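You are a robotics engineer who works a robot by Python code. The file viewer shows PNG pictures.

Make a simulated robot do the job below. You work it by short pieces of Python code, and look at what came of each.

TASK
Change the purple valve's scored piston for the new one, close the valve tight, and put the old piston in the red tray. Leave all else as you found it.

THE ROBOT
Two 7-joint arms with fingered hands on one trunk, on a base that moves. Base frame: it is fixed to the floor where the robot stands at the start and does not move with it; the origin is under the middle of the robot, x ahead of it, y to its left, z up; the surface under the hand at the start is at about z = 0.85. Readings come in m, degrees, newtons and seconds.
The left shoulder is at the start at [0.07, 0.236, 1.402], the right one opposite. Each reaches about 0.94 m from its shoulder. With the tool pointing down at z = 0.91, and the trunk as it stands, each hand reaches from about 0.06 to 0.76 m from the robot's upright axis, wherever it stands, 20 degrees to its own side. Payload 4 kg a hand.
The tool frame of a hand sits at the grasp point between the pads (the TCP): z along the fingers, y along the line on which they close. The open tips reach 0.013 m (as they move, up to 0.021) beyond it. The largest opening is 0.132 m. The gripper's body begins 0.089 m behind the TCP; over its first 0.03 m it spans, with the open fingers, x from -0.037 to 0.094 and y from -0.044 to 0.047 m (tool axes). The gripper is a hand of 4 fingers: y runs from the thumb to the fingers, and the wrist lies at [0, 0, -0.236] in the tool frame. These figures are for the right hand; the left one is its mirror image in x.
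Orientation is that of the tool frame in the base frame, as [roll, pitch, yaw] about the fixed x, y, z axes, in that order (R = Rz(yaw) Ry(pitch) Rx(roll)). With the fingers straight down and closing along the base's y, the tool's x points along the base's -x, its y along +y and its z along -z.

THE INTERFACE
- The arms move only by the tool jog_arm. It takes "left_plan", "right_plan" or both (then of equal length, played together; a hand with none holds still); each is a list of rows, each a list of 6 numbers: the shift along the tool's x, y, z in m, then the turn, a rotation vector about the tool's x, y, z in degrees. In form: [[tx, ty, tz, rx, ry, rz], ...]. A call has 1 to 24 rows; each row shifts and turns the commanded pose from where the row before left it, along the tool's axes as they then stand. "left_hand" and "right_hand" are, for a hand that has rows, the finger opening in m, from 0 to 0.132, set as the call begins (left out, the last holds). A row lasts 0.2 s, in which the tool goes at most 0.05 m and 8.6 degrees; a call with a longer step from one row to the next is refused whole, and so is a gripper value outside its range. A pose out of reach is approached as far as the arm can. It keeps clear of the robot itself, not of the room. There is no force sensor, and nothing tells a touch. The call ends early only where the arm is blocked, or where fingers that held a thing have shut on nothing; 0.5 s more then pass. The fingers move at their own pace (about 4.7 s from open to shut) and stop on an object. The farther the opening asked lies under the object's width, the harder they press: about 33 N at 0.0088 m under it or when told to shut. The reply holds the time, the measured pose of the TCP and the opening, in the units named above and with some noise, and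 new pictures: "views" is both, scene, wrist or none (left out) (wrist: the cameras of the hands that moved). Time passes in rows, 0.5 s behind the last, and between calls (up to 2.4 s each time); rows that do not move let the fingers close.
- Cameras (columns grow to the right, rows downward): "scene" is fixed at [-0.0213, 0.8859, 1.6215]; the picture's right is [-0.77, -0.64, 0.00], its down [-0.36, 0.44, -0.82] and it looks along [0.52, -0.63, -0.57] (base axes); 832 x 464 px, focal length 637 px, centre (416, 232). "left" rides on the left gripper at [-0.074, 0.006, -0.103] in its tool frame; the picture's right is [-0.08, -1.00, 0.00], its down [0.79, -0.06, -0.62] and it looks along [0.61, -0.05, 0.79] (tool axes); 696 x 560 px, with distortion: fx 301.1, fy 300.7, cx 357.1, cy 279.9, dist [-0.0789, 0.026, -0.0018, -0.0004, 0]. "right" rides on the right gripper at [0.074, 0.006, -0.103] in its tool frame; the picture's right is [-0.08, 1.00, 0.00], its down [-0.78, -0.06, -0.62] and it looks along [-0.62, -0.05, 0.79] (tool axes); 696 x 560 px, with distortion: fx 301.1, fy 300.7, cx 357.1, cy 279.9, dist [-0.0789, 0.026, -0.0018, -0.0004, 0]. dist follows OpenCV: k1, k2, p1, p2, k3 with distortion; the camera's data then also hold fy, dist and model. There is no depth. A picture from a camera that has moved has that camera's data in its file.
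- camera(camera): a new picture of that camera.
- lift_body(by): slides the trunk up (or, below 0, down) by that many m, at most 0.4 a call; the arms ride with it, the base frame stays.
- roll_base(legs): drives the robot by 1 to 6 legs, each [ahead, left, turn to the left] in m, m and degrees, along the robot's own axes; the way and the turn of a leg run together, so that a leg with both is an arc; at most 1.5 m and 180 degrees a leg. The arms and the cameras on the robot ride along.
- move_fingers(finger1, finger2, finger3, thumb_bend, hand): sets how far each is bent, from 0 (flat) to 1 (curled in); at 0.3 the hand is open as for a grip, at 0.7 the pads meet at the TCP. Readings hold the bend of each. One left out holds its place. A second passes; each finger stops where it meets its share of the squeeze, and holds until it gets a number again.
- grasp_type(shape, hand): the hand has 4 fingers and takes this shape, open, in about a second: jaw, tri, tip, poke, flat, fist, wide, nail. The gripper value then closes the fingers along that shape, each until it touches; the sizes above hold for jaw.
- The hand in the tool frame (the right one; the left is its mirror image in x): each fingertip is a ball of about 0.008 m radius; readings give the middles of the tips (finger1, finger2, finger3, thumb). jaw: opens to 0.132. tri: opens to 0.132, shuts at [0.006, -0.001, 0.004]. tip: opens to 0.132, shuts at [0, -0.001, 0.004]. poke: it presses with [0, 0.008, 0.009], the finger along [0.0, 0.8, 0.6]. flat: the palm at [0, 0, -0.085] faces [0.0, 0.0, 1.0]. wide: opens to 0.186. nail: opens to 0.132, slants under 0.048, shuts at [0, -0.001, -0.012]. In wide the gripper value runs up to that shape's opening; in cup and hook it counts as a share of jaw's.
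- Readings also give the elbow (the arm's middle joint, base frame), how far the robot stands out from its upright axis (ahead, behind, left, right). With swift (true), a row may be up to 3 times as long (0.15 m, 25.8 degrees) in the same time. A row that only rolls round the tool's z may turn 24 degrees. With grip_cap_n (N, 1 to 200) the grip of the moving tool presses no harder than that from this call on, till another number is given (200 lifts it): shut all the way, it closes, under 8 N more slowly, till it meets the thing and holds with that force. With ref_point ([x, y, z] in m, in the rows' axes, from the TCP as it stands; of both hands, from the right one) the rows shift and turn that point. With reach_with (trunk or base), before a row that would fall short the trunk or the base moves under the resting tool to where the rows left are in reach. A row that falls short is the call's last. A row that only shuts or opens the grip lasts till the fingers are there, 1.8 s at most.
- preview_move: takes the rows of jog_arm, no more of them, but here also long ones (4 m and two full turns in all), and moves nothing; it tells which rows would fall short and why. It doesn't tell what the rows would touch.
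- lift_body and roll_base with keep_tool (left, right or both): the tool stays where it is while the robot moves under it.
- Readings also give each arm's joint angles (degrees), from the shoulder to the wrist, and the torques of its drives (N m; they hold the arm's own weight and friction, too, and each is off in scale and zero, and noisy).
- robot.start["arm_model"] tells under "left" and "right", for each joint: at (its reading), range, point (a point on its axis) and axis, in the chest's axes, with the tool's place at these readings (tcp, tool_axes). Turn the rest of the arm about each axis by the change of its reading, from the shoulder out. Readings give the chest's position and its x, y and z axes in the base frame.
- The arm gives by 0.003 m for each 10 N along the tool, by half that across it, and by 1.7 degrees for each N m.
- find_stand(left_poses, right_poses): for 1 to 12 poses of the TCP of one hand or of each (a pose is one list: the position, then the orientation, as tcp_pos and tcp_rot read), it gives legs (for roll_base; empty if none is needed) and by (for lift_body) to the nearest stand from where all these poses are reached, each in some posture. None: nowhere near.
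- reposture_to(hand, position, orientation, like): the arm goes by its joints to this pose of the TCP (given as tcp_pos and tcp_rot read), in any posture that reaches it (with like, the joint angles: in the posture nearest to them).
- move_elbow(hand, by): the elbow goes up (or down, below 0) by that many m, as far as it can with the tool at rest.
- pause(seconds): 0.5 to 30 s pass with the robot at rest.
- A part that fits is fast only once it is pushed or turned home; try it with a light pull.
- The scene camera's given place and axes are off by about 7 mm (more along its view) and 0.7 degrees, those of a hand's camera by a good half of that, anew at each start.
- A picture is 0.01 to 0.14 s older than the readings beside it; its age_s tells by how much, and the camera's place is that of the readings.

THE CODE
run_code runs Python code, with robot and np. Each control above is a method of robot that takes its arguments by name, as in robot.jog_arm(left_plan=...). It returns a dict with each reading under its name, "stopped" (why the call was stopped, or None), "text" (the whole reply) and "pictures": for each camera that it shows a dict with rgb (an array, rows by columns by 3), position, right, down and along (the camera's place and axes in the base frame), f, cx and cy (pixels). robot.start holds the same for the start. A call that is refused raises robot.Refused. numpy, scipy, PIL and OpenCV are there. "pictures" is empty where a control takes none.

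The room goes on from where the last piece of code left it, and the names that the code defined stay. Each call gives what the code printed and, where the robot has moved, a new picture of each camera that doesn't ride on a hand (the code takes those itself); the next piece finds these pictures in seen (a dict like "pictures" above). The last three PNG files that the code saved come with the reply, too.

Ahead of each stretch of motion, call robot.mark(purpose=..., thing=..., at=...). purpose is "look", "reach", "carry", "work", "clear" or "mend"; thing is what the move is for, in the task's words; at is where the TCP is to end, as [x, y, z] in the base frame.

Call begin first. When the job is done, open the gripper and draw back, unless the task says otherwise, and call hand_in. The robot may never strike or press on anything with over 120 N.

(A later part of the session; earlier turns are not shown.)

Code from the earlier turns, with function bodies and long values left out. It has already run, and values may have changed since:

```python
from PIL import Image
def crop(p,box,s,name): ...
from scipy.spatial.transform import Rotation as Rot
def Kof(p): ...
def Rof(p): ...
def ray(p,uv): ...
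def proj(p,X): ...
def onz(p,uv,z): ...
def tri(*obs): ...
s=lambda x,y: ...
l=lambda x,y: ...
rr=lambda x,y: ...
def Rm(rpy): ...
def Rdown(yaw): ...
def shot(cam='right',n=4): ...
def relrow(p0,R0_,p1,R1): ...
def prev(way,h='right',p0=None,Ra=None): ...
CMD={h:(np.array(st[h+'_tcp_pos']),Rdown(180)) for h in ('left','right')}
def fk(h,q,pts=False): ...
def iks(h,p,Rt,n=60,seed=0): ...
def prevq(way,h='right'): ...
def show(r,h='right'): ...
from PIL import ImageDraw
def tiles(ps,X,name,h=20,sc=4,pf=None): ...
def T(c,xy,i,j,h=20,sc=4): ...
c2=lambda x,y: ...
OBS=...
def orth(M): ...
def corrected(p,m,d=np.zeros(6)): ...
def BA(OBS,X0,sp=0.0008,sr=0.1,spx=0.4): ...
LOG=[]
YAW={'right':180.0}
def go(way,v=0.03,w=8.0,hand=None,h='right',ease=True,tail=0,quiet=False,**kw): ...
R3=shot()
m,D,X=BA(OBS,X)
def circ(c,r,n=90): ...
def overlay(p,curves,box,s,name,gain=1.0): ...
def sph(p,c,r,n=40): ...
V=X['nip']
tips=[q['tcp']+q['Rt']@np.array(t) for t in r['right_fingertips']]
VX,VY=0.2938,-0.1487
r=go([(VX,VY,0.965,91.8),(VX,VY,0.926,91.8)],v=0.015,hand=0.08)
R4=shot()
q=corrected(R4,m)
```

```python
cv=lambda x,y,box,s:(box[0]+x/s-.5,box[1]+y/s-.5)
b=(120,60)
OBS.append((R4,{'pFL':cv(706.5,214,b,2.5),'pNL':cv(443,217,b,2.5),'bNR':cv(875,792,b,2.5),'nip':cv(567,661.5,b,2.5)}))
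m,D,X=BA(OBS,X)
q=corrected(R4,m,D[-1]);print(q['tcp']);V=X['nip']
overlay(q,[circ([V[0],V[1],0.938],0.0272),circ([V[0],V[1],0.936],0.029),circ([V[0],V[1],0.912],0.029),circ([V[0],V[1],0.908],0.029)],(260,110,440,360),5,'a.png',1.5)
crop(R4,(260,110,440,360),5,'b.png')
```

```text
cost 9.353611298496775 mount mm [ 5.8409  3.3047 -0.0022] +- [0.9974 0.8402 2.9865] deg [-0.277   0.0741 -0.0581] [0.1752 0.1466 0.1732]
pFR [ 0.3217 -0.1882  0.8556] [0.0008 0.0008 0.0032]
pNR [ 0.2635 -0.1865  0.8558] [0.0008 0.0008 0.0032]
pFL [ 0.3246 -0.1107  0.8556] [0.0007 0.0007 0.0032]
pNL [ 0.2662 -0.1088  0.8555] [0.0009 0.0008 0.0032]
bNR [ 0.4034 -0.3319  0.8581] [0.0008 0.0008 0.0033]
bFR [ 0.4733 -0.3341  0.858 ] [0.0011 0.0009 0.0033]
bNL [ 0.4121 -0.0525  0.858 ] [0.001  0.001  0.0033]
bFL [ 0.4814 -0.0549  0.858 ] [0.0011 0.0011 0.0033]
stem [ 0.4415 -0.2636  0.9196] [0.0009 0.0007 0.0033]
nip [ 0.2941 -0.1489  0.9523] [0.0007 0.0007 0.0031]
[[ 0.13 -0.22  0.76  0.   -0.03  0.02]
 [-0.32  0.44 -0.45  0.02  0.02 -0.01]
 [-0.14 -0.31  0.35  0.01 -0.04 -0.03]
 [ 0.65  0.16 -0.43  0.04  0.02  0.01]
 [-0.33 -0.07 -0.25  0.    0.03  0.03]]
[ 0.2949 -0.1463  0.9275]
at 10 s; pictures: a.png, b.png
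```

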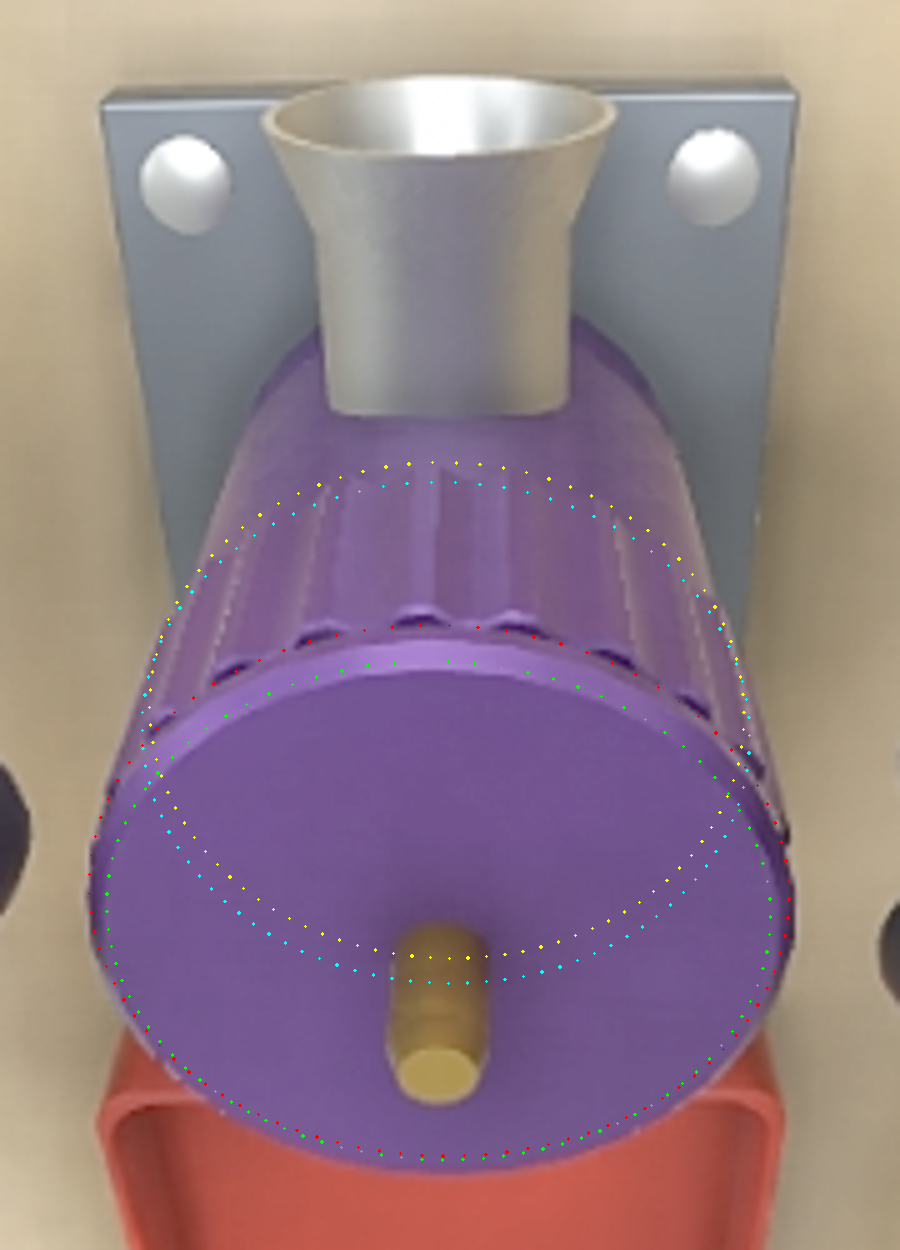

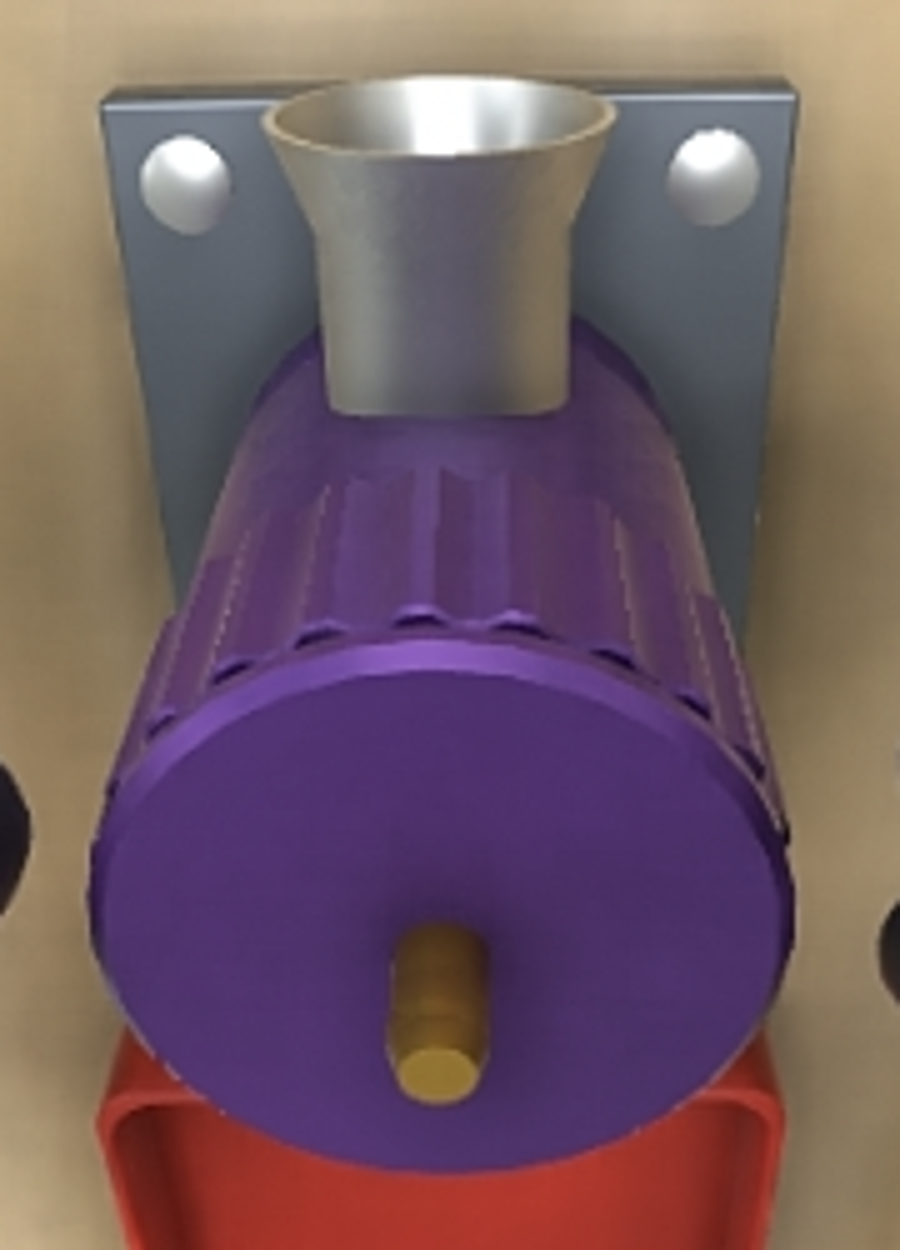

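```python
CMD['right']=(np.array([0.2949,-0.1464,0.9276]),Rdown(91.8))
VX,VY=0.2941,-0.1489
r=go([(VX,VY,0.928,91.8)],hand=0.0,tail=1)
R5=shot();q=corrected(R5,m);print(q['tcp'])
overlay(q,[circ([VX,VY,0.9385],0.0272),circ([VX,VY,0.9523],0.003)],(120,60,600,460),2.5,'a.png',1.3)
```

```text
cmd [ 0.2941 -0.1489  0.928 ] 91.8
t 10.7 stopped None pos [0.2956, -0.1504, 0.9294] rot [-179.8, 0.3, 91.8] w 0.066 bend [0.51, 0.51, 0.51, 0.49]
  q [94.3, -0.9, 140.6, 111.0, 40.2, -12.0, 165.7] tq [17.51, -0.55, -7.0, 1.38, -0.09, -0.12, -0.12] tips [[0.023, 0.039, 0.0046], [0.0006, 0.0392, 0.0043], [-0.0227, 0.0391, 0.0052], [0.0008, -0.0454, 0.0038]]
  left [0.5177, 0.2877, 1.1439] chest [-0.0542, 0.2726, 1.457] base [-0.0603, 0.2702, -0.2]
[ 0.2954 -0.149   0.9289]
at 11 s; pictures: scene, a.png
```

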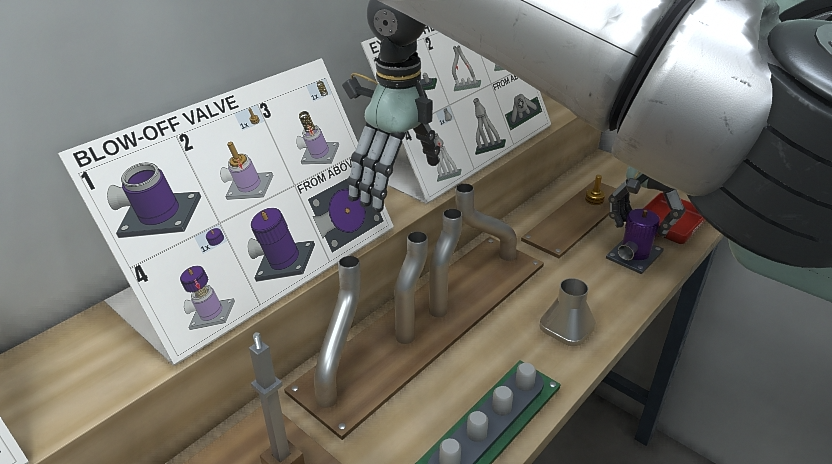

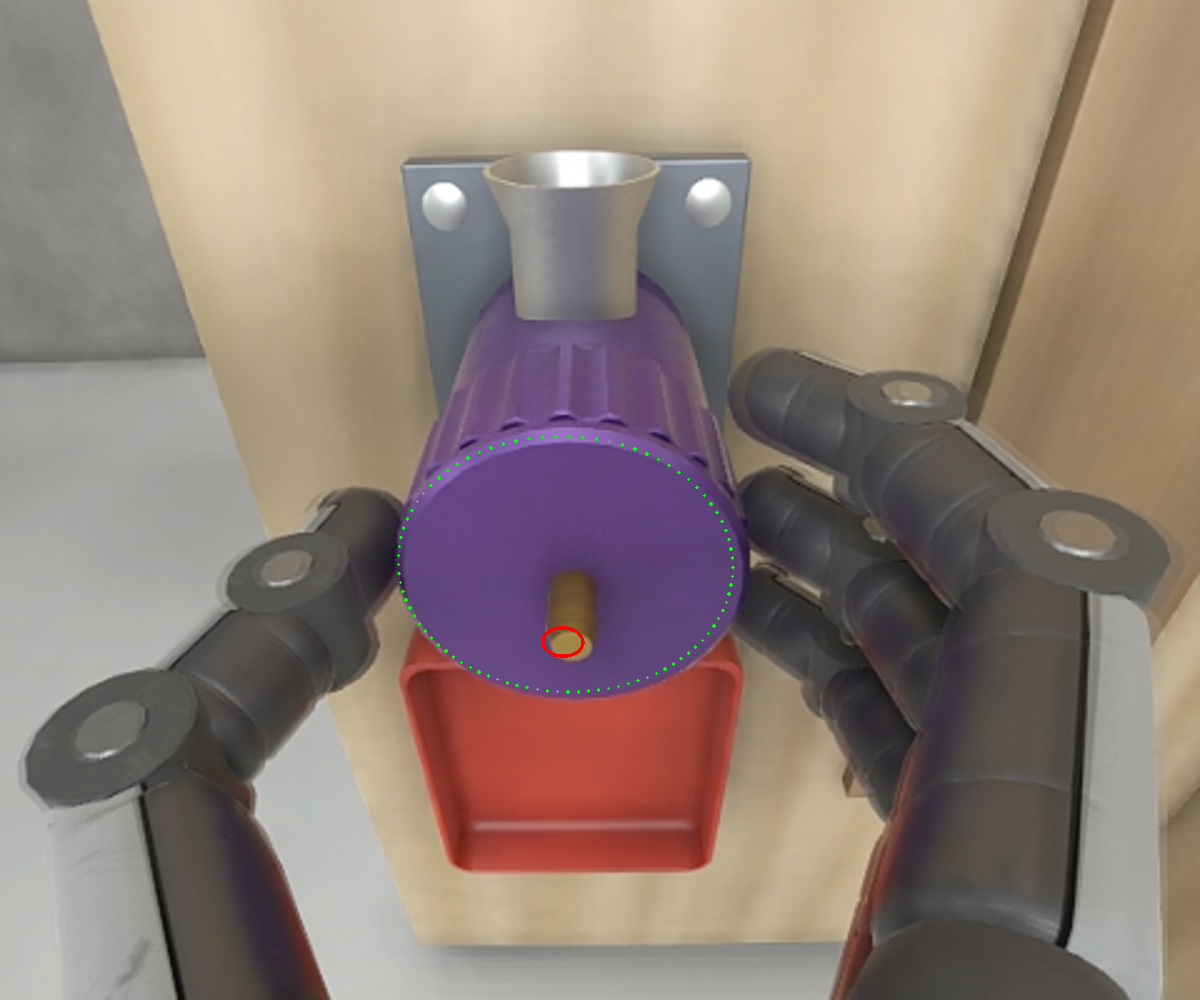

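```python
def grip(wd,h='right',**kw):
    r=robot.jog_arm(**{h+'_plan':[[0.]*6],h+'_hand':wd},**kw);LOG.append((np.r_[CMD[h][0],YAW[h]],r));show(r,h);return r
r=grip(0.0)
R6=shot();q=corrected(R6,m);print(q['tcp'])
overlay(q,[circ([VX,VY,0.9385],0.0272),circ([VX,VY,0.9523],0.003)],(120,60,600,460),2.5,'a.png',1.3)
robot.mark(purpose='work',thing="purple valve's cap",at=[VX,VY,0.931])
r=go([(VX,VY,0.9285,181.8)],w=8)
R7=shot();q=corrected(R7,m);print(q['tcp'])
overlay(q,[circ([VX,VY,0.9385],0.0272),circ([VX,VY,0.9523],0.003)],(120,60,600,460),2.5,'b.png',1.3)
```

```text
t 12.0 stopped None pos [0.2956, -0.1505, 0.9294] rot [-179.8, 0.3, 91.8] w 0.0467 bend [0.6, 0.54, 0.6, 0.54]
  q [94.3, -0.9, 140.6, 111.0, 40.2, -12.1, 165.6] tq [17.32, -0.78, -6.62, 1.34, 0.01, -0.32, -0.13] tips [[0.0233, 0.0243, 0.0049], [0.0003, 0.0337, 0.0047], [-0.0229, 0.0247, 0.0053], [0.0006, -0.0367, 0.0043]]
  left [0.5178, 0.2876, 1.1438] chest [-0.054, 0.2726, 1.457] base [-0.0603, 0.2702, -0.2]
[ 0.295  -0.1491  0.9289]
cmd [ 0.2941 -0.1489  0.9285] 181.8
t 15.0 stopped None pos [0.2942, -0.1493, 0.9287] rot [179.8, -0.1, -177.7] w 0.0452 bend [0.61, 0.55, 0.61, 0.54]
  q [82.4, -11.6, 124.7, 109.0, 57.5, -18.4, 83.4] tq [16.56, -0.16, -7.89, 1.41, 0.07, -0.33, -0.25] tips [[0.0233, 0.0243, 0.0049], [0.0002, 0.0331, 0.0053], [-0.0234, 0.0232, 0.005], [0.0008, -0.0347, 0.0031]]
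  left [0.5173, 0.288, 1.1441] chest [-0.0554, 0.2725, 1.4569] base [-0.0603, 0.2702, -0.2]
[ 0.2941 -0.1494  0.928 ]
at 15 s; pictures: scene, a.png, b.png
```

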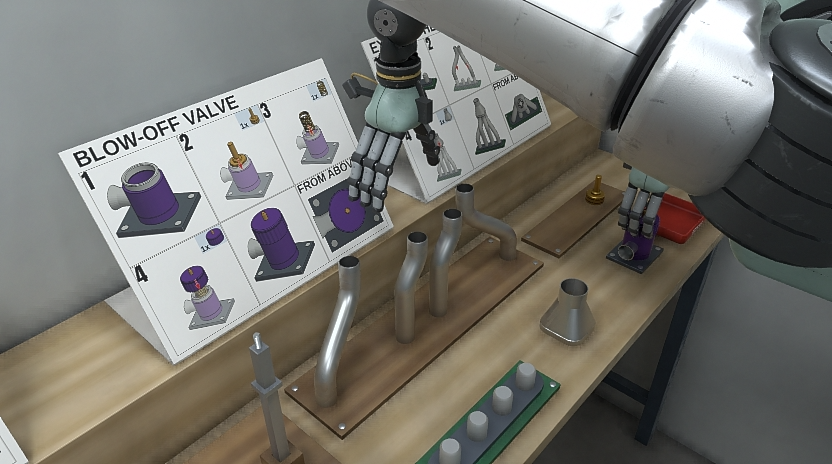

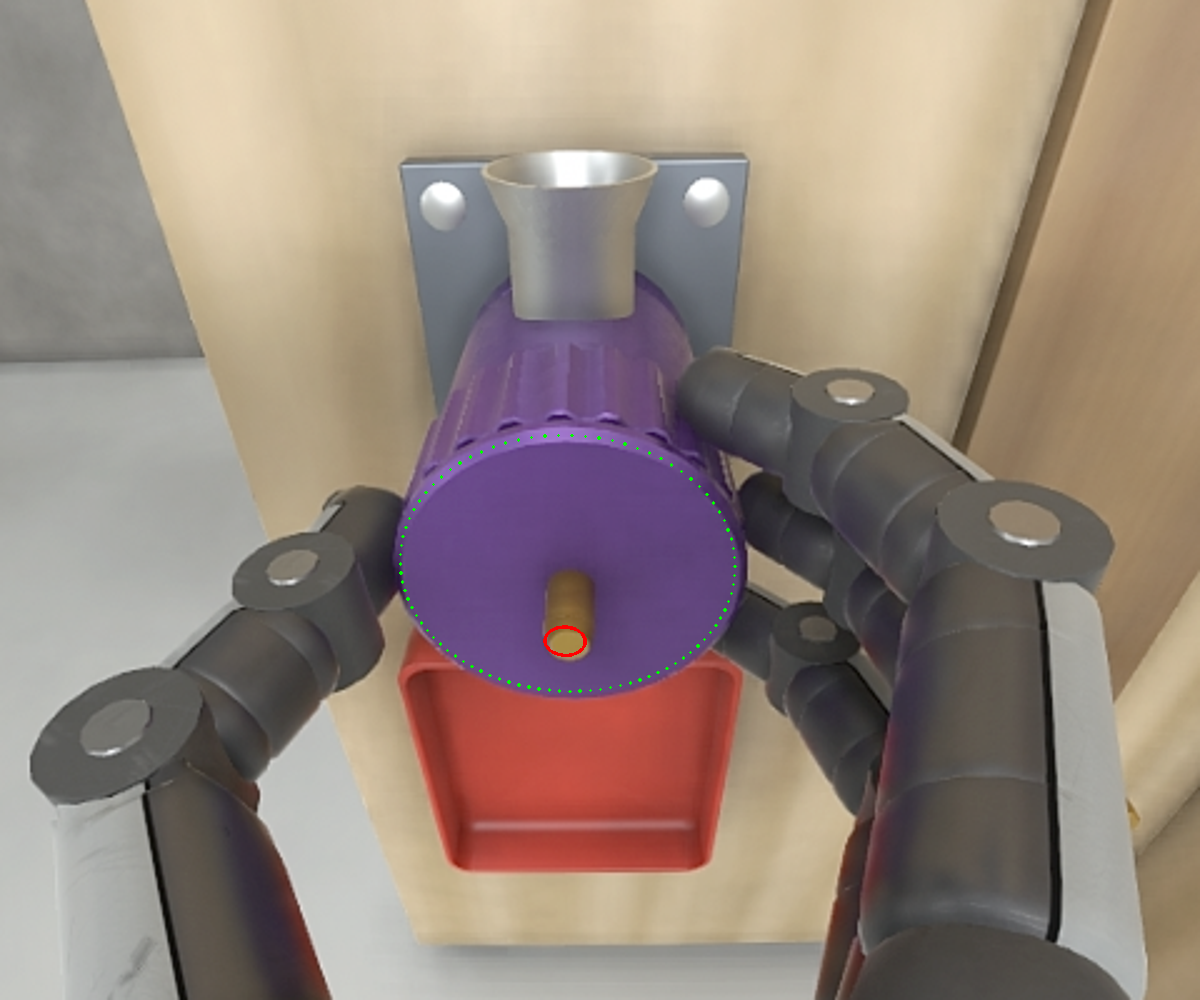

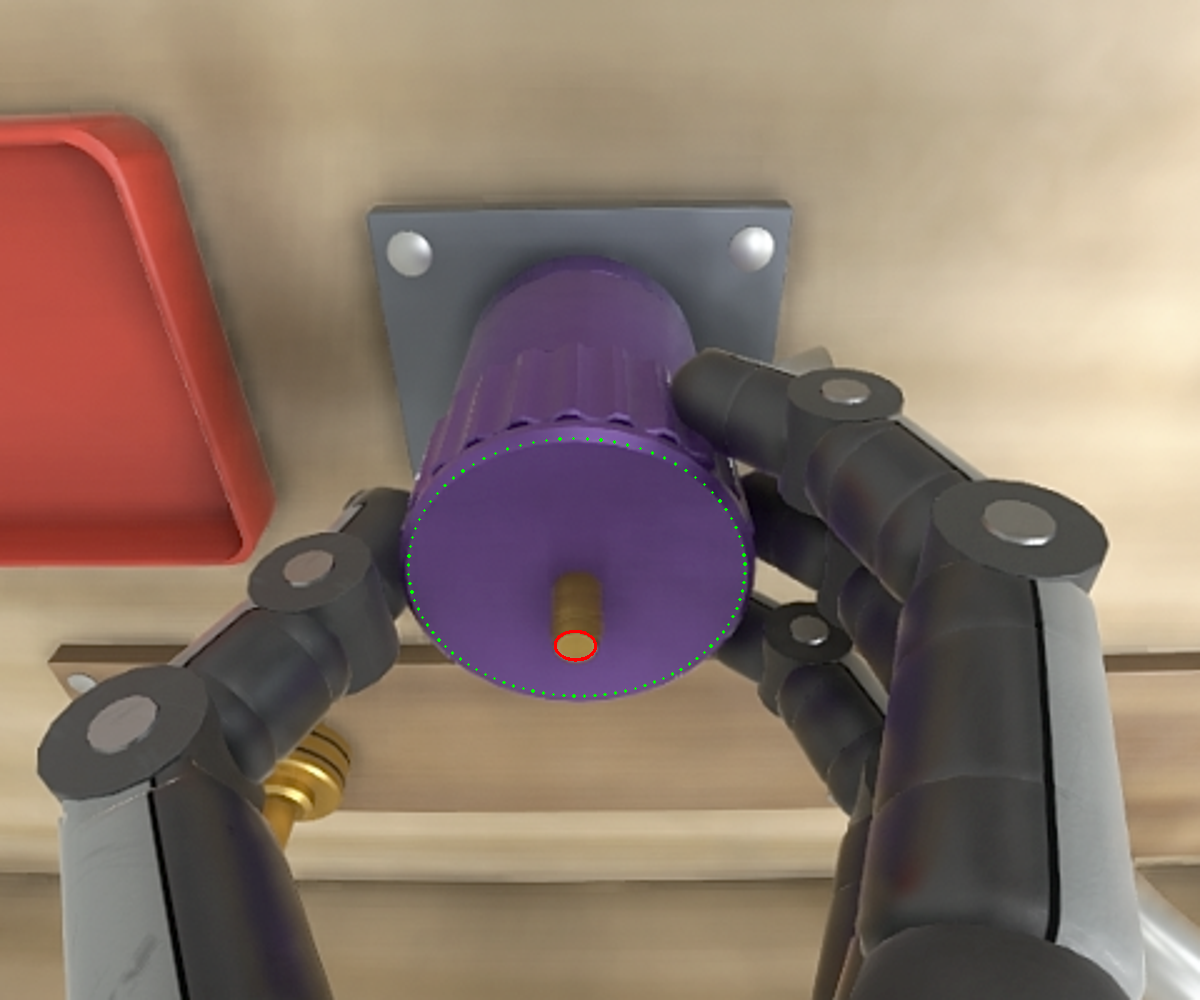

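```python
r=go([(VX,VY,0.9295,294.3)],w=14)
R8=shot();q=corrected(R8,m);print(q['tcp'])
overlay(q,[circ([VX,VY,0.9385],0.0272),circ([VX,VY,0.9523],0.003),np.array(list(X.values()))],(120,60,600,460),2.5,'a.png',1.3)
print([l for l in r['text'].split('\n') if 'allow' in l])
```

```text
cmd [ 0.2941 -0.1489  0.9295] 294.3
t 17.3 stopped None pos [0.2932, -0.1486, 0.9294] rot [179.7, 0.2, -65.4] w 0.0452 bend [0.61, 0.55, 0.61, 0.54]
  q [75.4, -16.0, 115.5, 108.0, 65.6, -22.0, -24.8] tq [17.89, -0.39, -9.22, 2.48, -0.18, -0.65, -0.15] tips [[0.0233, 0.0243, 0.0049], [0.0002, 0.0331, 0.0053], [-0.0231, 0.0239, 0.0047], [0.0008, -0.0347, 0.0031]]
  left [0.5175, 0.2875, 1.1442] chest [-0.0545, 0.2721, 1.4577] base [-0.0603, 0.2701, -0.2]
[ 0.2939 -0.1487  0.9292]
["right joints allow a turn about the tool's z of: [210.0, -150.0]"]
at 17 s; pictures: scene, a.png
```

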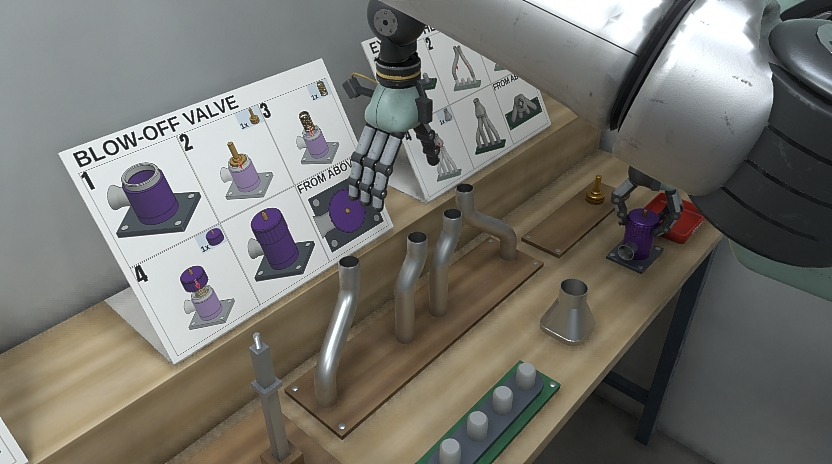

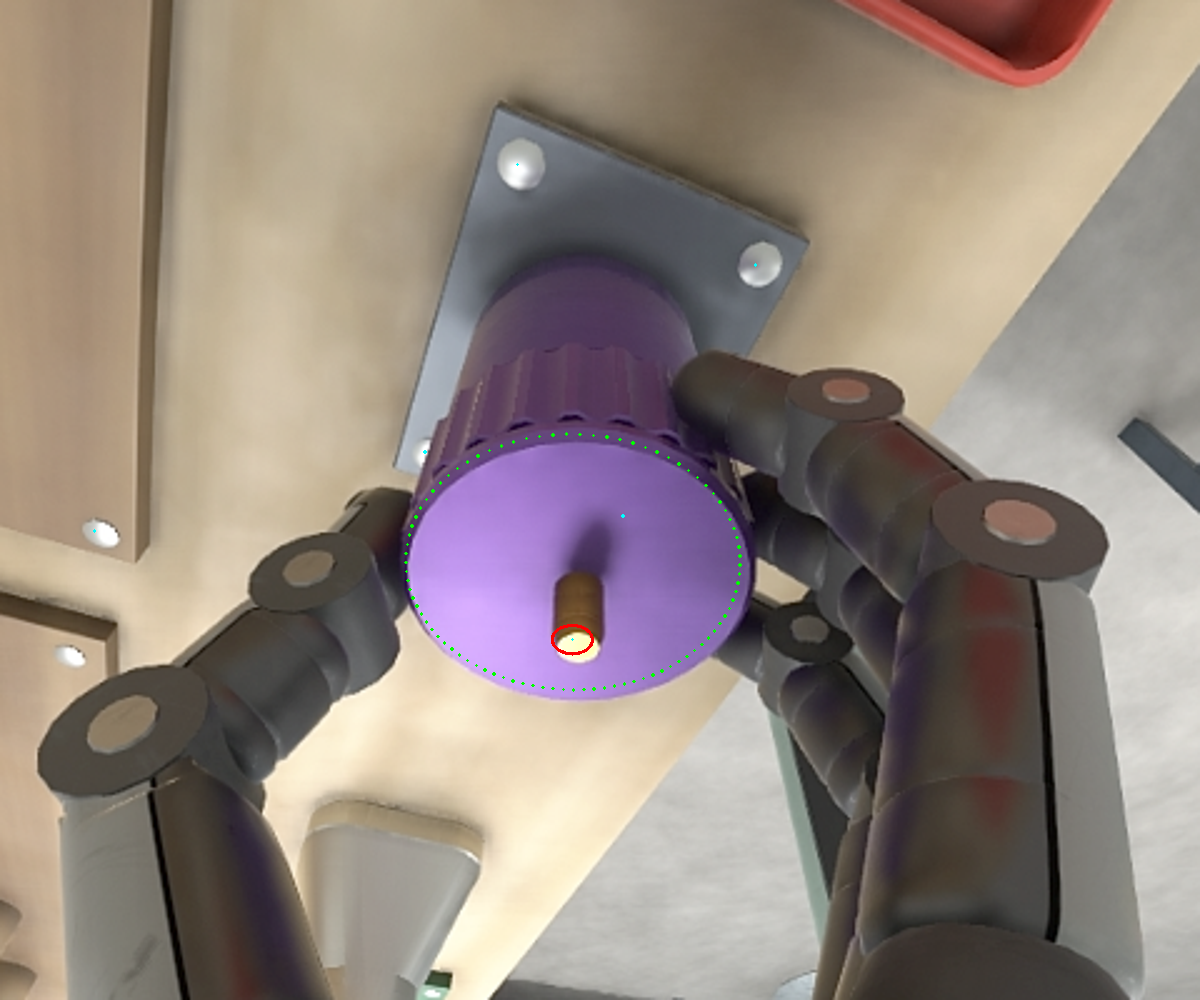

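```python
r=go([(VX,VY,0.9315,436.8)],w=14)
R9=shot();q=corrected(R9,m);print(q['tcp'])
overlay(q,[circ([VX,VY,0.9385],0.0272),circ([VX,VY,0.9523],0.003),np.array(list(X.values()))],(120,60,600,460),2.5,'a.png',1.3)
print([l for l in r['text'].split('\n') if 'allow' in l])
def wrench(r,tq0=None,h='right'):
    qq=r[h+'_joint angles'];p,Rt,PP,AX=fk(h,qq,True)
    J=np.array([np.r_[np.cross(a,p-c),a] for a,c in zip(AX,PP)])
    return J
print(wrench(r).round(2))
```

```text
cmd [ 0.2941 -0.1489  0.9315] 436.8
t 20.0 stopped None pos [0.2953, -0.1505, 0.9296] rot [179.8, -0.1, 76.8] w 0.0452 bend [0.61, 0.55, 0.61, 0.54]
  q [71.2, -17.6, 110.3, 107.7, 70.2, -25.3, -165.8] tq [18.14, 0.97, -9.91, 3.18, -0.09, -0.44, -0.13] tips [[0.0233, 0.0243, 0.0049], [0.0002, 0.0331, 0.0053], [-0.0227, 0.0226, 0.0048], [0.0008, -0.0347, 0.0031]]
  left [0.5176, 0.288, 1.144] chest [-0.0547, 0.2723, 1.4578] base [-0.0603, 0.2702, -0.2]
[ 0.294  -0.1493  0.9295]
["right joints allow a turn about the tool's z of: [350.0, -10.0]"]
[[ 0.53  0.    0.28  0.   -1.    0.  ]
 [-0.18 -0.44  0.06 -0.32 -0.   -0.95]
 [-0.22  0.39 -0.26  0.9   0.3  -0.3 ]
 [-0.36 -0.13  0.12 -0.4   0.33 -0.86]
 [-0.01  0.29 -0.    0.91  0.02 -0.42]
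 [-0.24 -0.   -0.   -0.02  1.   -0.  ]
 [ 0.    0.    0.    0.01 -0.   -1.  ]]
at 20 s; pictures: scene, a.png
```

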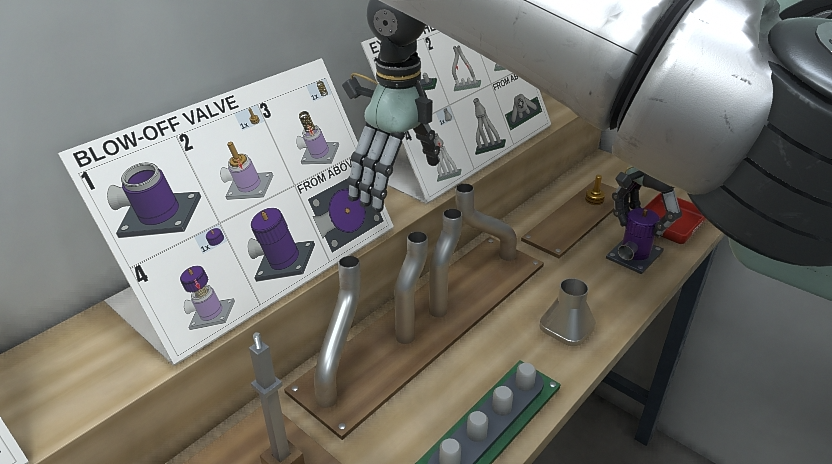

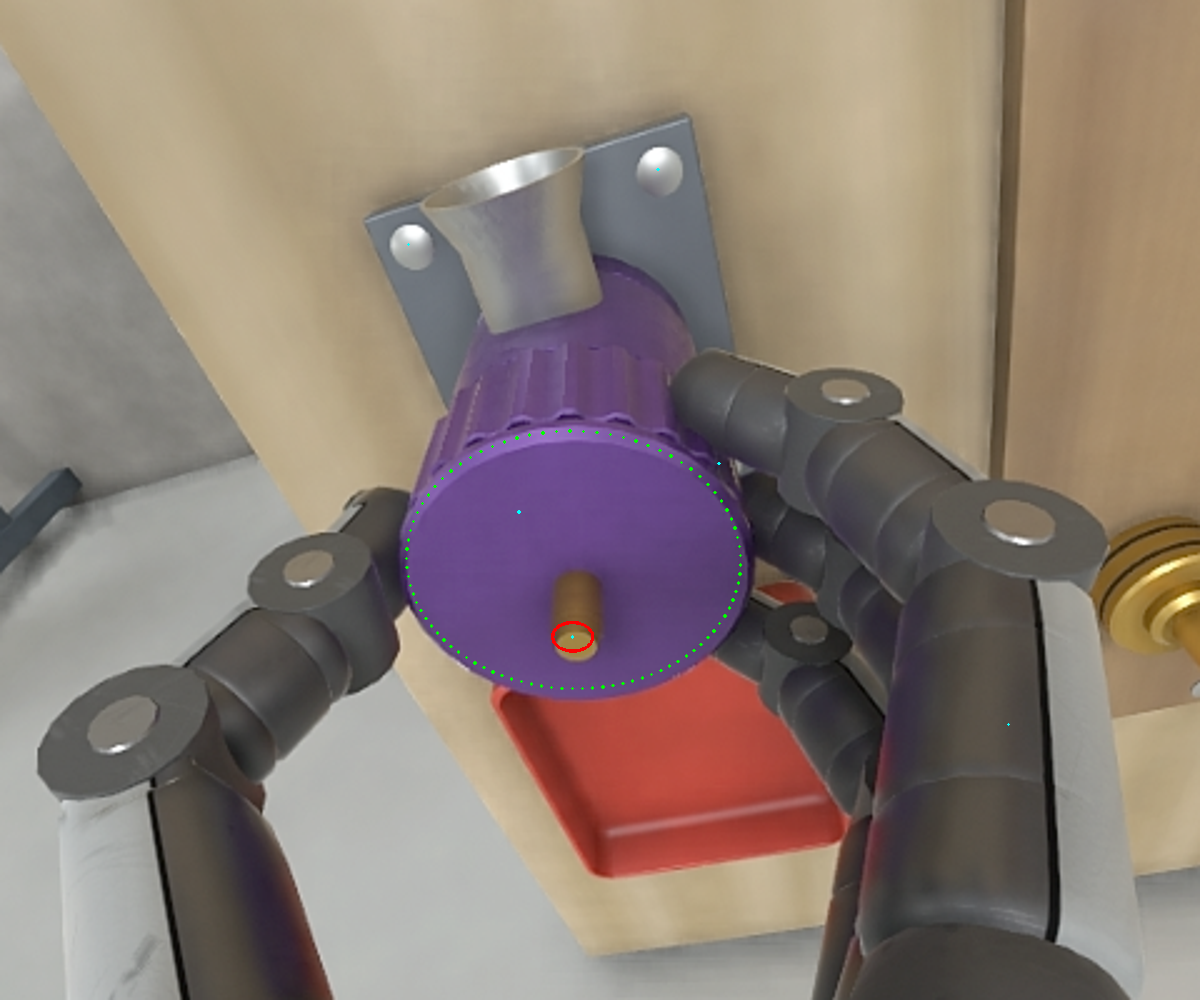

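```python
b=(120,60);c_=lambda x,y:cv(x,y,b,2.5)
OBS+= [(R6,{'pFL':c_(706.5,202),'pNL':c_(443,206),'nip':c_(567,645.5)}),
(R7,{'pNR':c_(409.5,254),'pNL':c_(752,249),'bNR':c_(82,683)}),
(R8,{'pFR':c_(521.5,164.5),'pNR':c_(759.5,264.5),'bNL':c_(100.5,533)}),
(R9,{'pFL':c_(659.5,171.5),'pNL':c_(412,247)})]
m,D,X=BA(OBS,X)
VC=np.mean([X[k] for k in ('pFR','pNR','pFL','pNL')],0);print(VC)
def onaxis(q,uv,ax):
    o,v=ray(q,uv);t=((np.array(ax[:2])-o[:2])@v[:2])/(v[:2]@v[:2]);return o+t*v
for (p,_),d,uv in zip(OBS[-4:],D[-4:],[c_(567,645.5),c_(576,647),c_(576.5,647),c_(575,646.5)]):
    q=corrected(p,m,d);print(q['tcp'],onaxis(q,uv,X['nip']))
```

```text
cost 14.450650476157502 mount mm [ 6.1122  3.1054 -0.0363] +- [0.6801 0.5139 2.985 ] deg [-0.2934  0.024  -0.0456] [0.149  0.1265 0.146 ]
pFR [ 0.3216 -0.1887  0.8557] [0.0004 0.0004 0.0031]
pNR [ 0.2635 -0.187   0.8559] [0.0004 0.0004 0.0031]
pFL [ 0.3243 -0.1108  0.8557] [0.0004 0.0004 0.0031]
pNL [ 0.2659 -0.109   0.8554] [0.0005 0.0005 0.0031]
bNR [ 0.4031 -0.3321  0.858 ] [0.0007 0.0007 0.0032]
bFR [ 0.4733 -0.3344  0.8579] [0.001  0.0008 0.0032]
bNL [ 0.4118 -0.0527  0.8579] [0.0007 0.0008 0.0032]
bFL [ 0.4813 -0.0552  0.8579] [0.0009 0.0009 0.0032]
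stem [ 0.4413 -0.264   0.9197] [0.0009 0.0006 0.0032]
nip [ 0.2939 -0.1492  0.9522] [0.0004 0.0004 0.003 ]
[[ 0.19 -0.22  0.61  0.02 -0.04  0.06]
 [-0.3   0.43 -0.45  0.04  0.02  0.03]
 [-0.12 -0.18  0.33  0.01 -0.03 -0.  ]
 [ 0.78 -0.18 -0.41  0.03  0.02  0.03]
 [-0.23 -0.42 -0.27 -0.    0.04  0.05]
 [-0.11  0.23 -0.23  0.   -0.01 -0.01]
 [-0.26  0.25  0.1  -0.02 -0.02 -0.03]
 [ 0.29 -0.1   0.12 -0.02  0.   -0.11]
 [-0.24  0.18  0.2   0.01  0.01 -0.01]]
[ 0.2938 -0.1489  0.8557]
[ 0.2949 -0.1489  0.9287] [ 0.2939 -0.1492  0.9522]
[ 0.2939 -0.1492  0.9281] [ 0.2939 -0.149   0.9525]
[ 0.2943 -0.1488  0.9293] [ 0.2942 -0.149   0.9537]
[ 0.2937 -0.1491  0.9297] [ 0.2937 -0.1491  0.9539]
at 20 s; pictures: none, as the robot has not moved
```

```python
VX,VY=0.2939,-0.1490
r=grip(0.074)
r=go([(VX,VY,0.929,91.8)],w=20)
R10=shot();q=corrected(R10,m);print(q['tcp'])
overlay(q,[circ([VX,VY,0.9385],0.0272),circ([VX,VY,0.9523],0.003),np.array(list(X.values()))],(120,60,600,460),2.5,'a.png',1.3)
```

```text
t 21.5 stopped None pos [0.2945, -0.1496, 0.9313] rot [179.9, -0.1, 76.7] w 0.075 bend [0.48, 0.47, 0.48, 0.47]
  q [71.4, -17.6, 110.2, 107.6, 70.4, -24.9, -165.6] tq [16.69, -0.01, -8.76, 3.33, -0.09, -0.17, -0.16] tips [[0.0225, 0.0451, 0.0045], [-0.0002, 0.0463, 0.0054], [-0.0232, 0.0445, 0.0054], [0.0003, -0.0483, 0.0027]]
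  left [0.5177, 0.2879, 1.1439] chest [-0.0546, 0.2722, 1.4578] base [-0.0603, 0.2702, -0.2]
cmd [ 0.2939 -0.149   0.929 ] 91.8
t 25.7 stopped None pos [0.2947, -0.1494, 0.9297] rot [-179.9, -0.3, 91.6] w 0.0741 bend [0.48, 0.47, 0.48, 0.47]
  q [92.6, -2.6, 138.1, 110.6, 43.5, -12.7, 166.9] tq [17.9, -0.84, -7.26, 1.46, -0.03, -0.09, -0.19] tips [[0.0225, 0.0451, 0.0045], [0.0007, 0.0448, 0.0042], [-0.0232, 0.0445, 0.0054], [-0.0001, -0.0478, 0.0028]]
  left [0.5177, 0.2876, 1.144] chest [-0.0552, 0.2729, 1.457] base [-0.0603, 0.2702, -0.2]
[ 0.294  -0.1496  0.928 ]
at 26 s; pictures: scene, a.png
```

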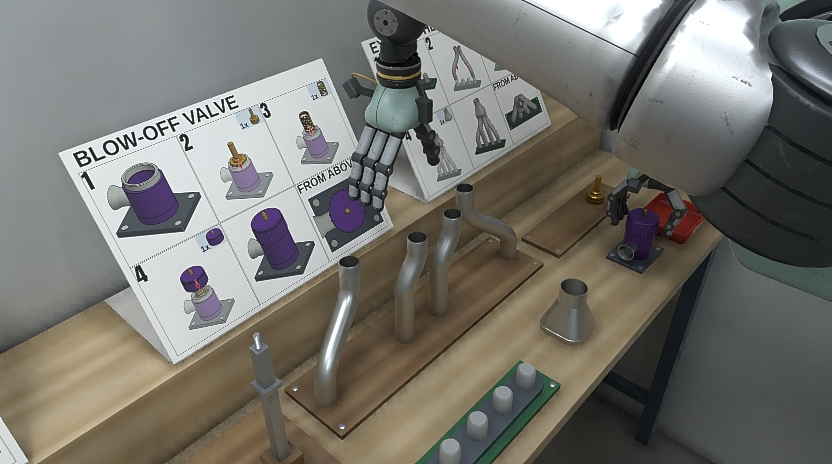

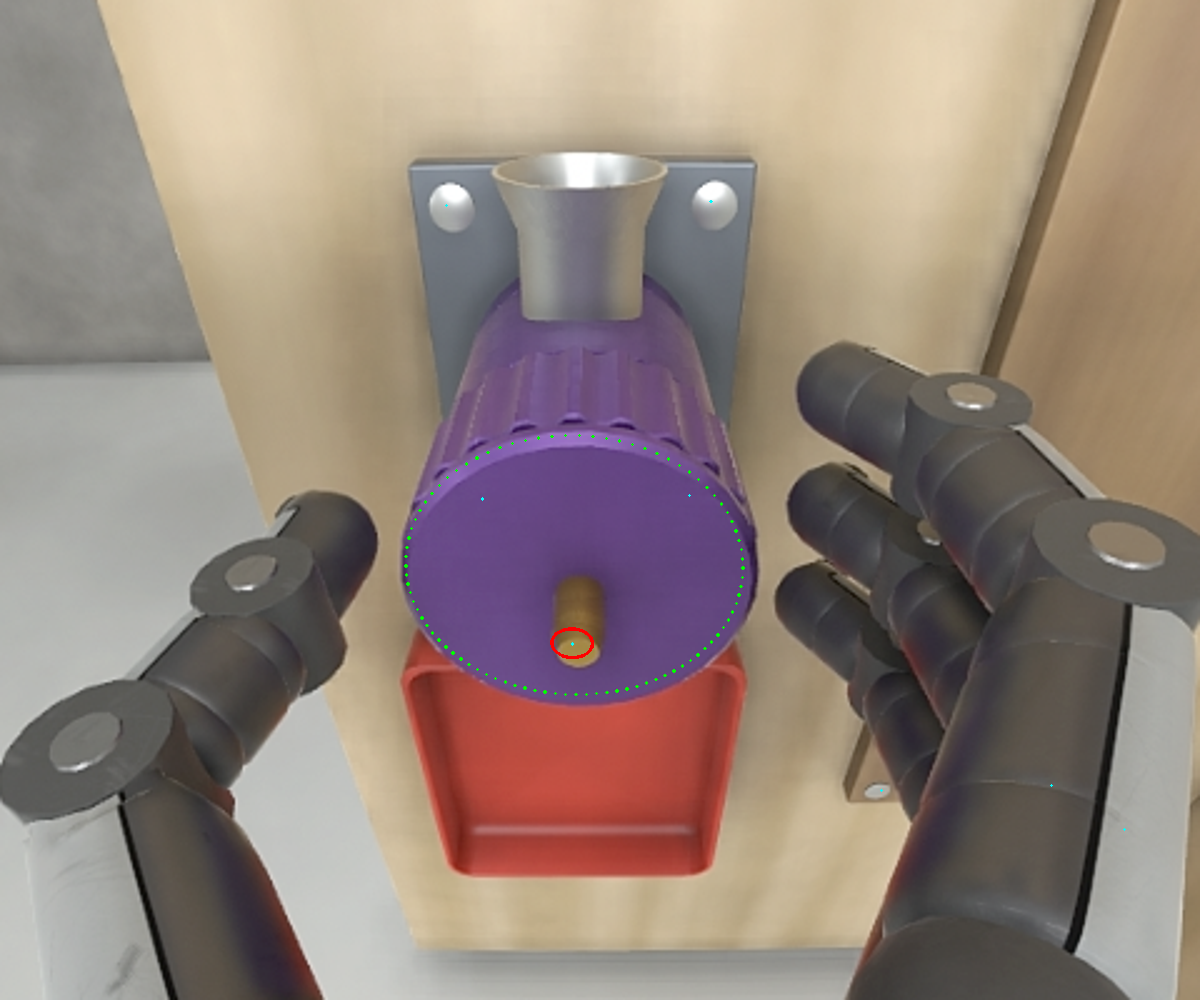

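```python
r=grip(0.0)
def camtcp():
    p=shot(n=3);return p,corrected(p,m)['tcp']
RS=[]
for yw,z in ((206.8,0.9335),(321.8,0.9342),(436.8,0.935)):
    r=go([(VX,VY,z,yw)],w=15)
    p,t=camtcp();RS.append(p);zz=(t[2]+r['right_tcp_pos'][2])/2;print(t,zz)
    if zz>z-0.0014 or r['stopped']: break
q=corrected(p,m)
overlay(q,[circ([VX,VY,0.9385],0.0272),circ([VX,VY,0.9523],0.003),np.array(list(X.values()))],(120,60,600,460),2.5,'a.png',1.3)
```

```text
t 27.9 stopped None pos [0.2947, -0.1491, 0.9293] rot [-179.9, -0.2, 91.9] w 0.0451 bend [0.6, 0.55, 0.6, 0.54]
  q [92.5, -2.6, 138.1, 110.6, 43.5, -12.8, 166.6] tq [17.2, -0.24, -7.72, 2.12, -0.35, -0.11, -0.15] tips [[0.023, 0.0241, 0.0043], [-0.0011, 0.0329, 0.0049], [-0.0229, 0.025, 0.0052], [0.0004, -0.0342, 0.003]]
  left [0.5176, 0.2876, 1.144] chest [-0.0551, 0.273, 1.457] base [-0.0603, 0.2702, -0.2]
cmd [ 0.2939 -0.149   0.9335] 206.8
t 30.1 stopped None pos [0.2929, -0.1494, 0.9287] rot [179.8, -0.1, -153.1] w 0.0447 bend [0.6, 0.55, 0.6, 0.55]
  q [79.9, -13.4, 121.1, 109.0, 61.0, -20.0, 59.8] tq [21.64, 0.44, -13.09, 2.99, -0.77, -0.84, -0.19] tips [[0.023, 0.0241, 0.0043], [-0.0011, 0.0329, 0.0049], [-0.0229, 0.025, 0.0052], [0.0004, -0.0342, 0.003]]
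  left [0.5177, 0.2875, 1.144] chest [-0.0548, 0.2728, 1.457] base [-0.0603, 0.2702, -0.2]
[ 0.2934 -0.1495  0.9298] 0.9292665220380892
cmd [ 0.2939 -0.149   0.9342] 321.8
t 32.2 stopped None pos [0.2949, -0.1508, 0.9298] rot [179.9, 0.2, -38.0] w 0.0446 bend [0.6, 0.55, 0.6, 0.54]
  q [75.3, -16.0, 115.2, 108.5, 66.2, -22.5, -52.9] tq [20.01, 0.77, -11.1, 5.09, -0.27, 0.26, -0.1] tips [[0.023, 0.0241, 0.0043], [-0.0011, 0.0329, 0.0049], [-0.0229, 0.025, 0.0052], [0.0004, -0.0342, 0.003]]
  left [0.5183, 0.2872, 1.1434] chest [-0.0523, 0.2713, 1.4578] base [-0.0603, 0.2702, -0.2]
[ 0.2952 -0.1507  0.9293] 0.9295527820937559
cmd [ 0.2939 -0.149   0.935 ] 436.8
t 34.4 stopped None pos [0.2937, -0.1494, 0.9301] rot [179.9, -0.1, 77.0] w 0.0444 bend [0.6, 0.55, 0.6, 0.54]
  q [71.2, -18.1, 109.9, 108.4, 70.8, -25.4, -166.2] tq [19.13, 1.91, -12.93, 5.78, -0.59, 0.42, -0.22] tips [[0.023, 0.0241, 0.0043], [-0.0011, 0.0329, 0.0049], [-0.0229, 0.025, 0.0052], [0.0004, -0.0342, 0.003]]
  left [0.5183, 0.2894, 1.1437] chest [-0.0519, 0.2711, 1.4576] base [-0.0603, 0.2702, -0.2]
[ 0.2931 -0.1494  0.9307] 0.9304167660707824
at 34 s; pictures: scene, a.png
```

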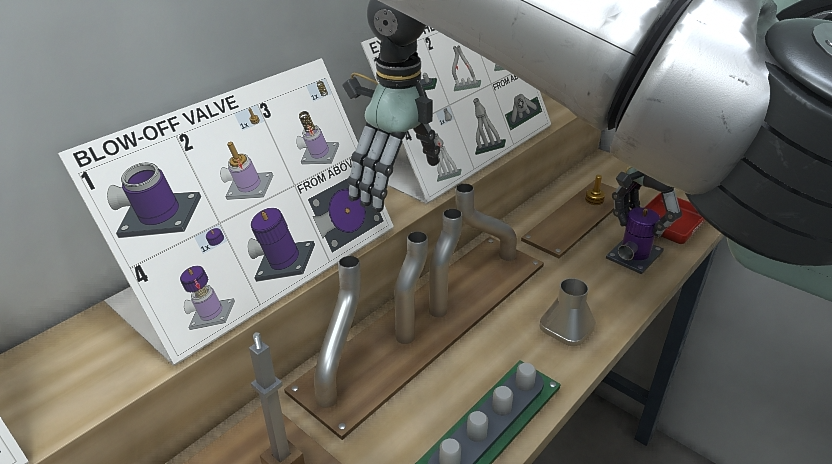

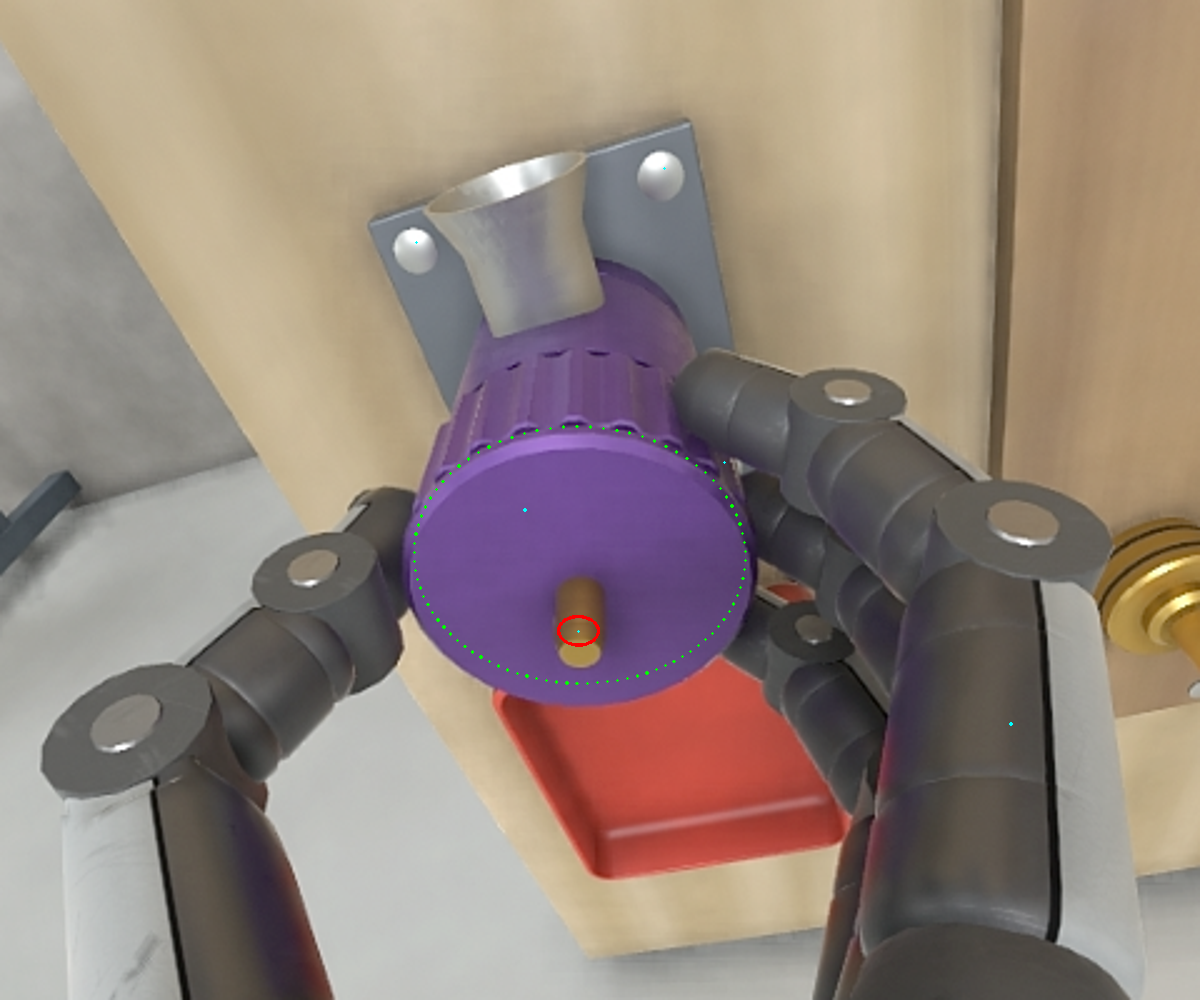

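```python
def rewind(z,yaw):
    p=CMD['right'][0]
    go([(VX,VY,z,YAW['right'])],hand=0.074,tail=3)
    return go([(VX,VY,z,yaw)],w=20)
r=rewind(0.931,91.8)
R11,t=camtcp();print(t)
r=grip(0.0)
for yw,z in ((181.8,0.935),(306.8,0.9355),(436.8,0.936)):
    r=go([(VX,VY,z,yw)],w=15)
    p,t=camtcp();RS.append(p);zz=(t[2]+r['right_tcp_pos'][2])/2;print(t,zz)
    if zz>z-0.0015 or r['stopped']: break
q=corrected(p,m)
overlay(q,[circ([VX,VY,0.9385],0.0272),circ([VX,VY,0.9523],0.003),np.array(list(X.values()))],(120,60,600,460),2.5,'a.png',1.3)
```

```text
cmd [ 0.2939 -0.149   0.931 ] 436.8
t 35.7 stopped None pos [0.2928, -0.1507, 0.9318] rot [-179.8, 0.1, 76.6] w 0.074 bend [0.48, 0.47, 0.49, 0.48]
  q [71.2, -17.9, 109.6, 108.0, 70.9, -24.8, -165.8] tq [16.26, 0.22, -8.81, 3.19, -0.03, -0.16, -0.11] tips [[0.0229, 0.0452, 0.0051], [-0.0001, 0.0465, 0.0064], [-0.0232, 0.0426, 0.0044], [-0.0002, -0.0482, 0.0028]]
  left [0.5185, 0.2887, 1.1432] chest [-0.0548, 0.2728, 1.4559] base [-0.0603, 0.2701, -0.2]
cmd [ 0.2939 -0.149   0.931 ] 91.8
t 40.0 stopped None pos [0.2946, -0.1515, 0.9303] rot [-179.8, -0.4, 91.7] w 0.0741 bend [0.47, 0.47, 0.48, 0.47]
  q [92.5, -2.8, 137.5, 110.9, 44.2, -12.9, 166.6] tq [18.0, -1.27, -7.13, 1.74, -0.12, -0.03, -0.1] tips [[0.0229, 0.0452, 0.0051], [-0.0002, 0.0455, 0.0051], [-0.0224, 0.0442, 0.0055], [-0.0007, -0.0468, 0.0032]]
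  left [0.5186, 0.2885, 1.1435] chest [-0.0546, 0.2724, 1.4556] base [-0.0603, 0.2702, -0.2]
[ 0.2931 -0.1502  0.9313]
t 42.1 stopped None pos [0.2928, -0.1507, 0.9302] rot [-180.0, -0.2, 91.9] w 0.046 bend [0.59, 0.54, 0.6, 0.55]
  q [92.4, -2.7, 137.5, 110.8, 44.2, -13.0, 166.4] tq [17.65, -0.56, -7.35, 1.17, 0.15, -0.24, -0.09] tips [[0.0228, 0.0261, 0.0048], [0.0002, 0.0347, 0.005], [-0.0231, 0.0238, 0.0053], [-0.0004, -0.0336, 0.0037]]
  left [0.5183, 0.2883, 1.1436] chest [-0.0549, 0.2723, 1.4556] base [-0.0603, 0.2702, -0.2]
cmd [ 0.2939 -0.149   0.935 ] 181.8
t 44.1 stopped None pos [0.2953, -0.15, 0.9311] rot [179.8, -0.2, -178.1] w 0.0454 bend [0.6, 0.54, 0.6, 0.55]
  q [82.8, -11.8, 124.4, 109.7, 57.8, -18.2, 83.2] tq [19.12, 0.18, -11.24, 4.47, -0.2, 0.39, -0.19] tips [[0.0228, 0.0261, 0.0048], [0.0002, 0.0347, 0.005], [-0.0231, 0.0238, 0.0053], [-0.0004, -0.0336, 0.0037]]
  left [0.5193, 0.2875, 1.1441] chest [-0.0524, 0.2713, 1.4571] base [-0.0602, 0.2702, -0.2]
[ 0.2937 -0.1506  0.9309] 0.9309974645377641
cmd [ 0.2939 -0.149   0.9355] 306.8
t 46.5 stopped None pos [0.2941, -0.148, 0.9319] rot [179.7, 0.5, -53.3] w 0.0454 bend [0.6, 0.54, 0.6, 0.55]
  q [75.6, -16.1, 115.2, 108.5, 66.4, -21.9, -37.7] tq [20.45, 2.16, -14.31, 4.89, -1.28, -0.27, -0.23] tips [[0.0232, 0.0249, 0.0052], [0.0002, 0.0347, 0.005], [-0.0231, 0.0238, 0.0053], [-0.0004, -0.0336, 0.0037]]
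  left [0.519, 0.2877, 1.1441] chest [-0.0529, 0.2728, 1.4574] base [-0.0603, 0.2702, -0.2]
[ 0.2947 -0.1486  0.9312] 0.931525225892208
cmd [ 0.2939 -0.149   0.936 ] 436.8
t 48.8 stopped None pos [0.2931, -0.1496, 0.9339] rot [179.8, -0.2, 76.8] w 0.0452 bend [0.6, 0.54, 0.61, 0.55]
  q [72.9, -17.1, 112.0, 108.5, 69.2, -24.3, -167.0] tq [22.32, 1.43, -13.53, 3.92, -0.33, -0.71, -0.19] tips [[0.0232, 0.0249, 0.0052], [-0.0001, 0.0338, 0.0048], [-0.0231, 0.0238, 0.0053], [-0.0004, -0.0336, 0.0037]]
  left [0.519, 0.2873, 1.1441] chest [-0.0523, 0.2719, 1.4573] base [-0.0603, 0.2702, -0.2]
[ 0.2918 -0.1499  0.9321] 0.9330183885281329
at 49 s; pictures: scene, a.png
```

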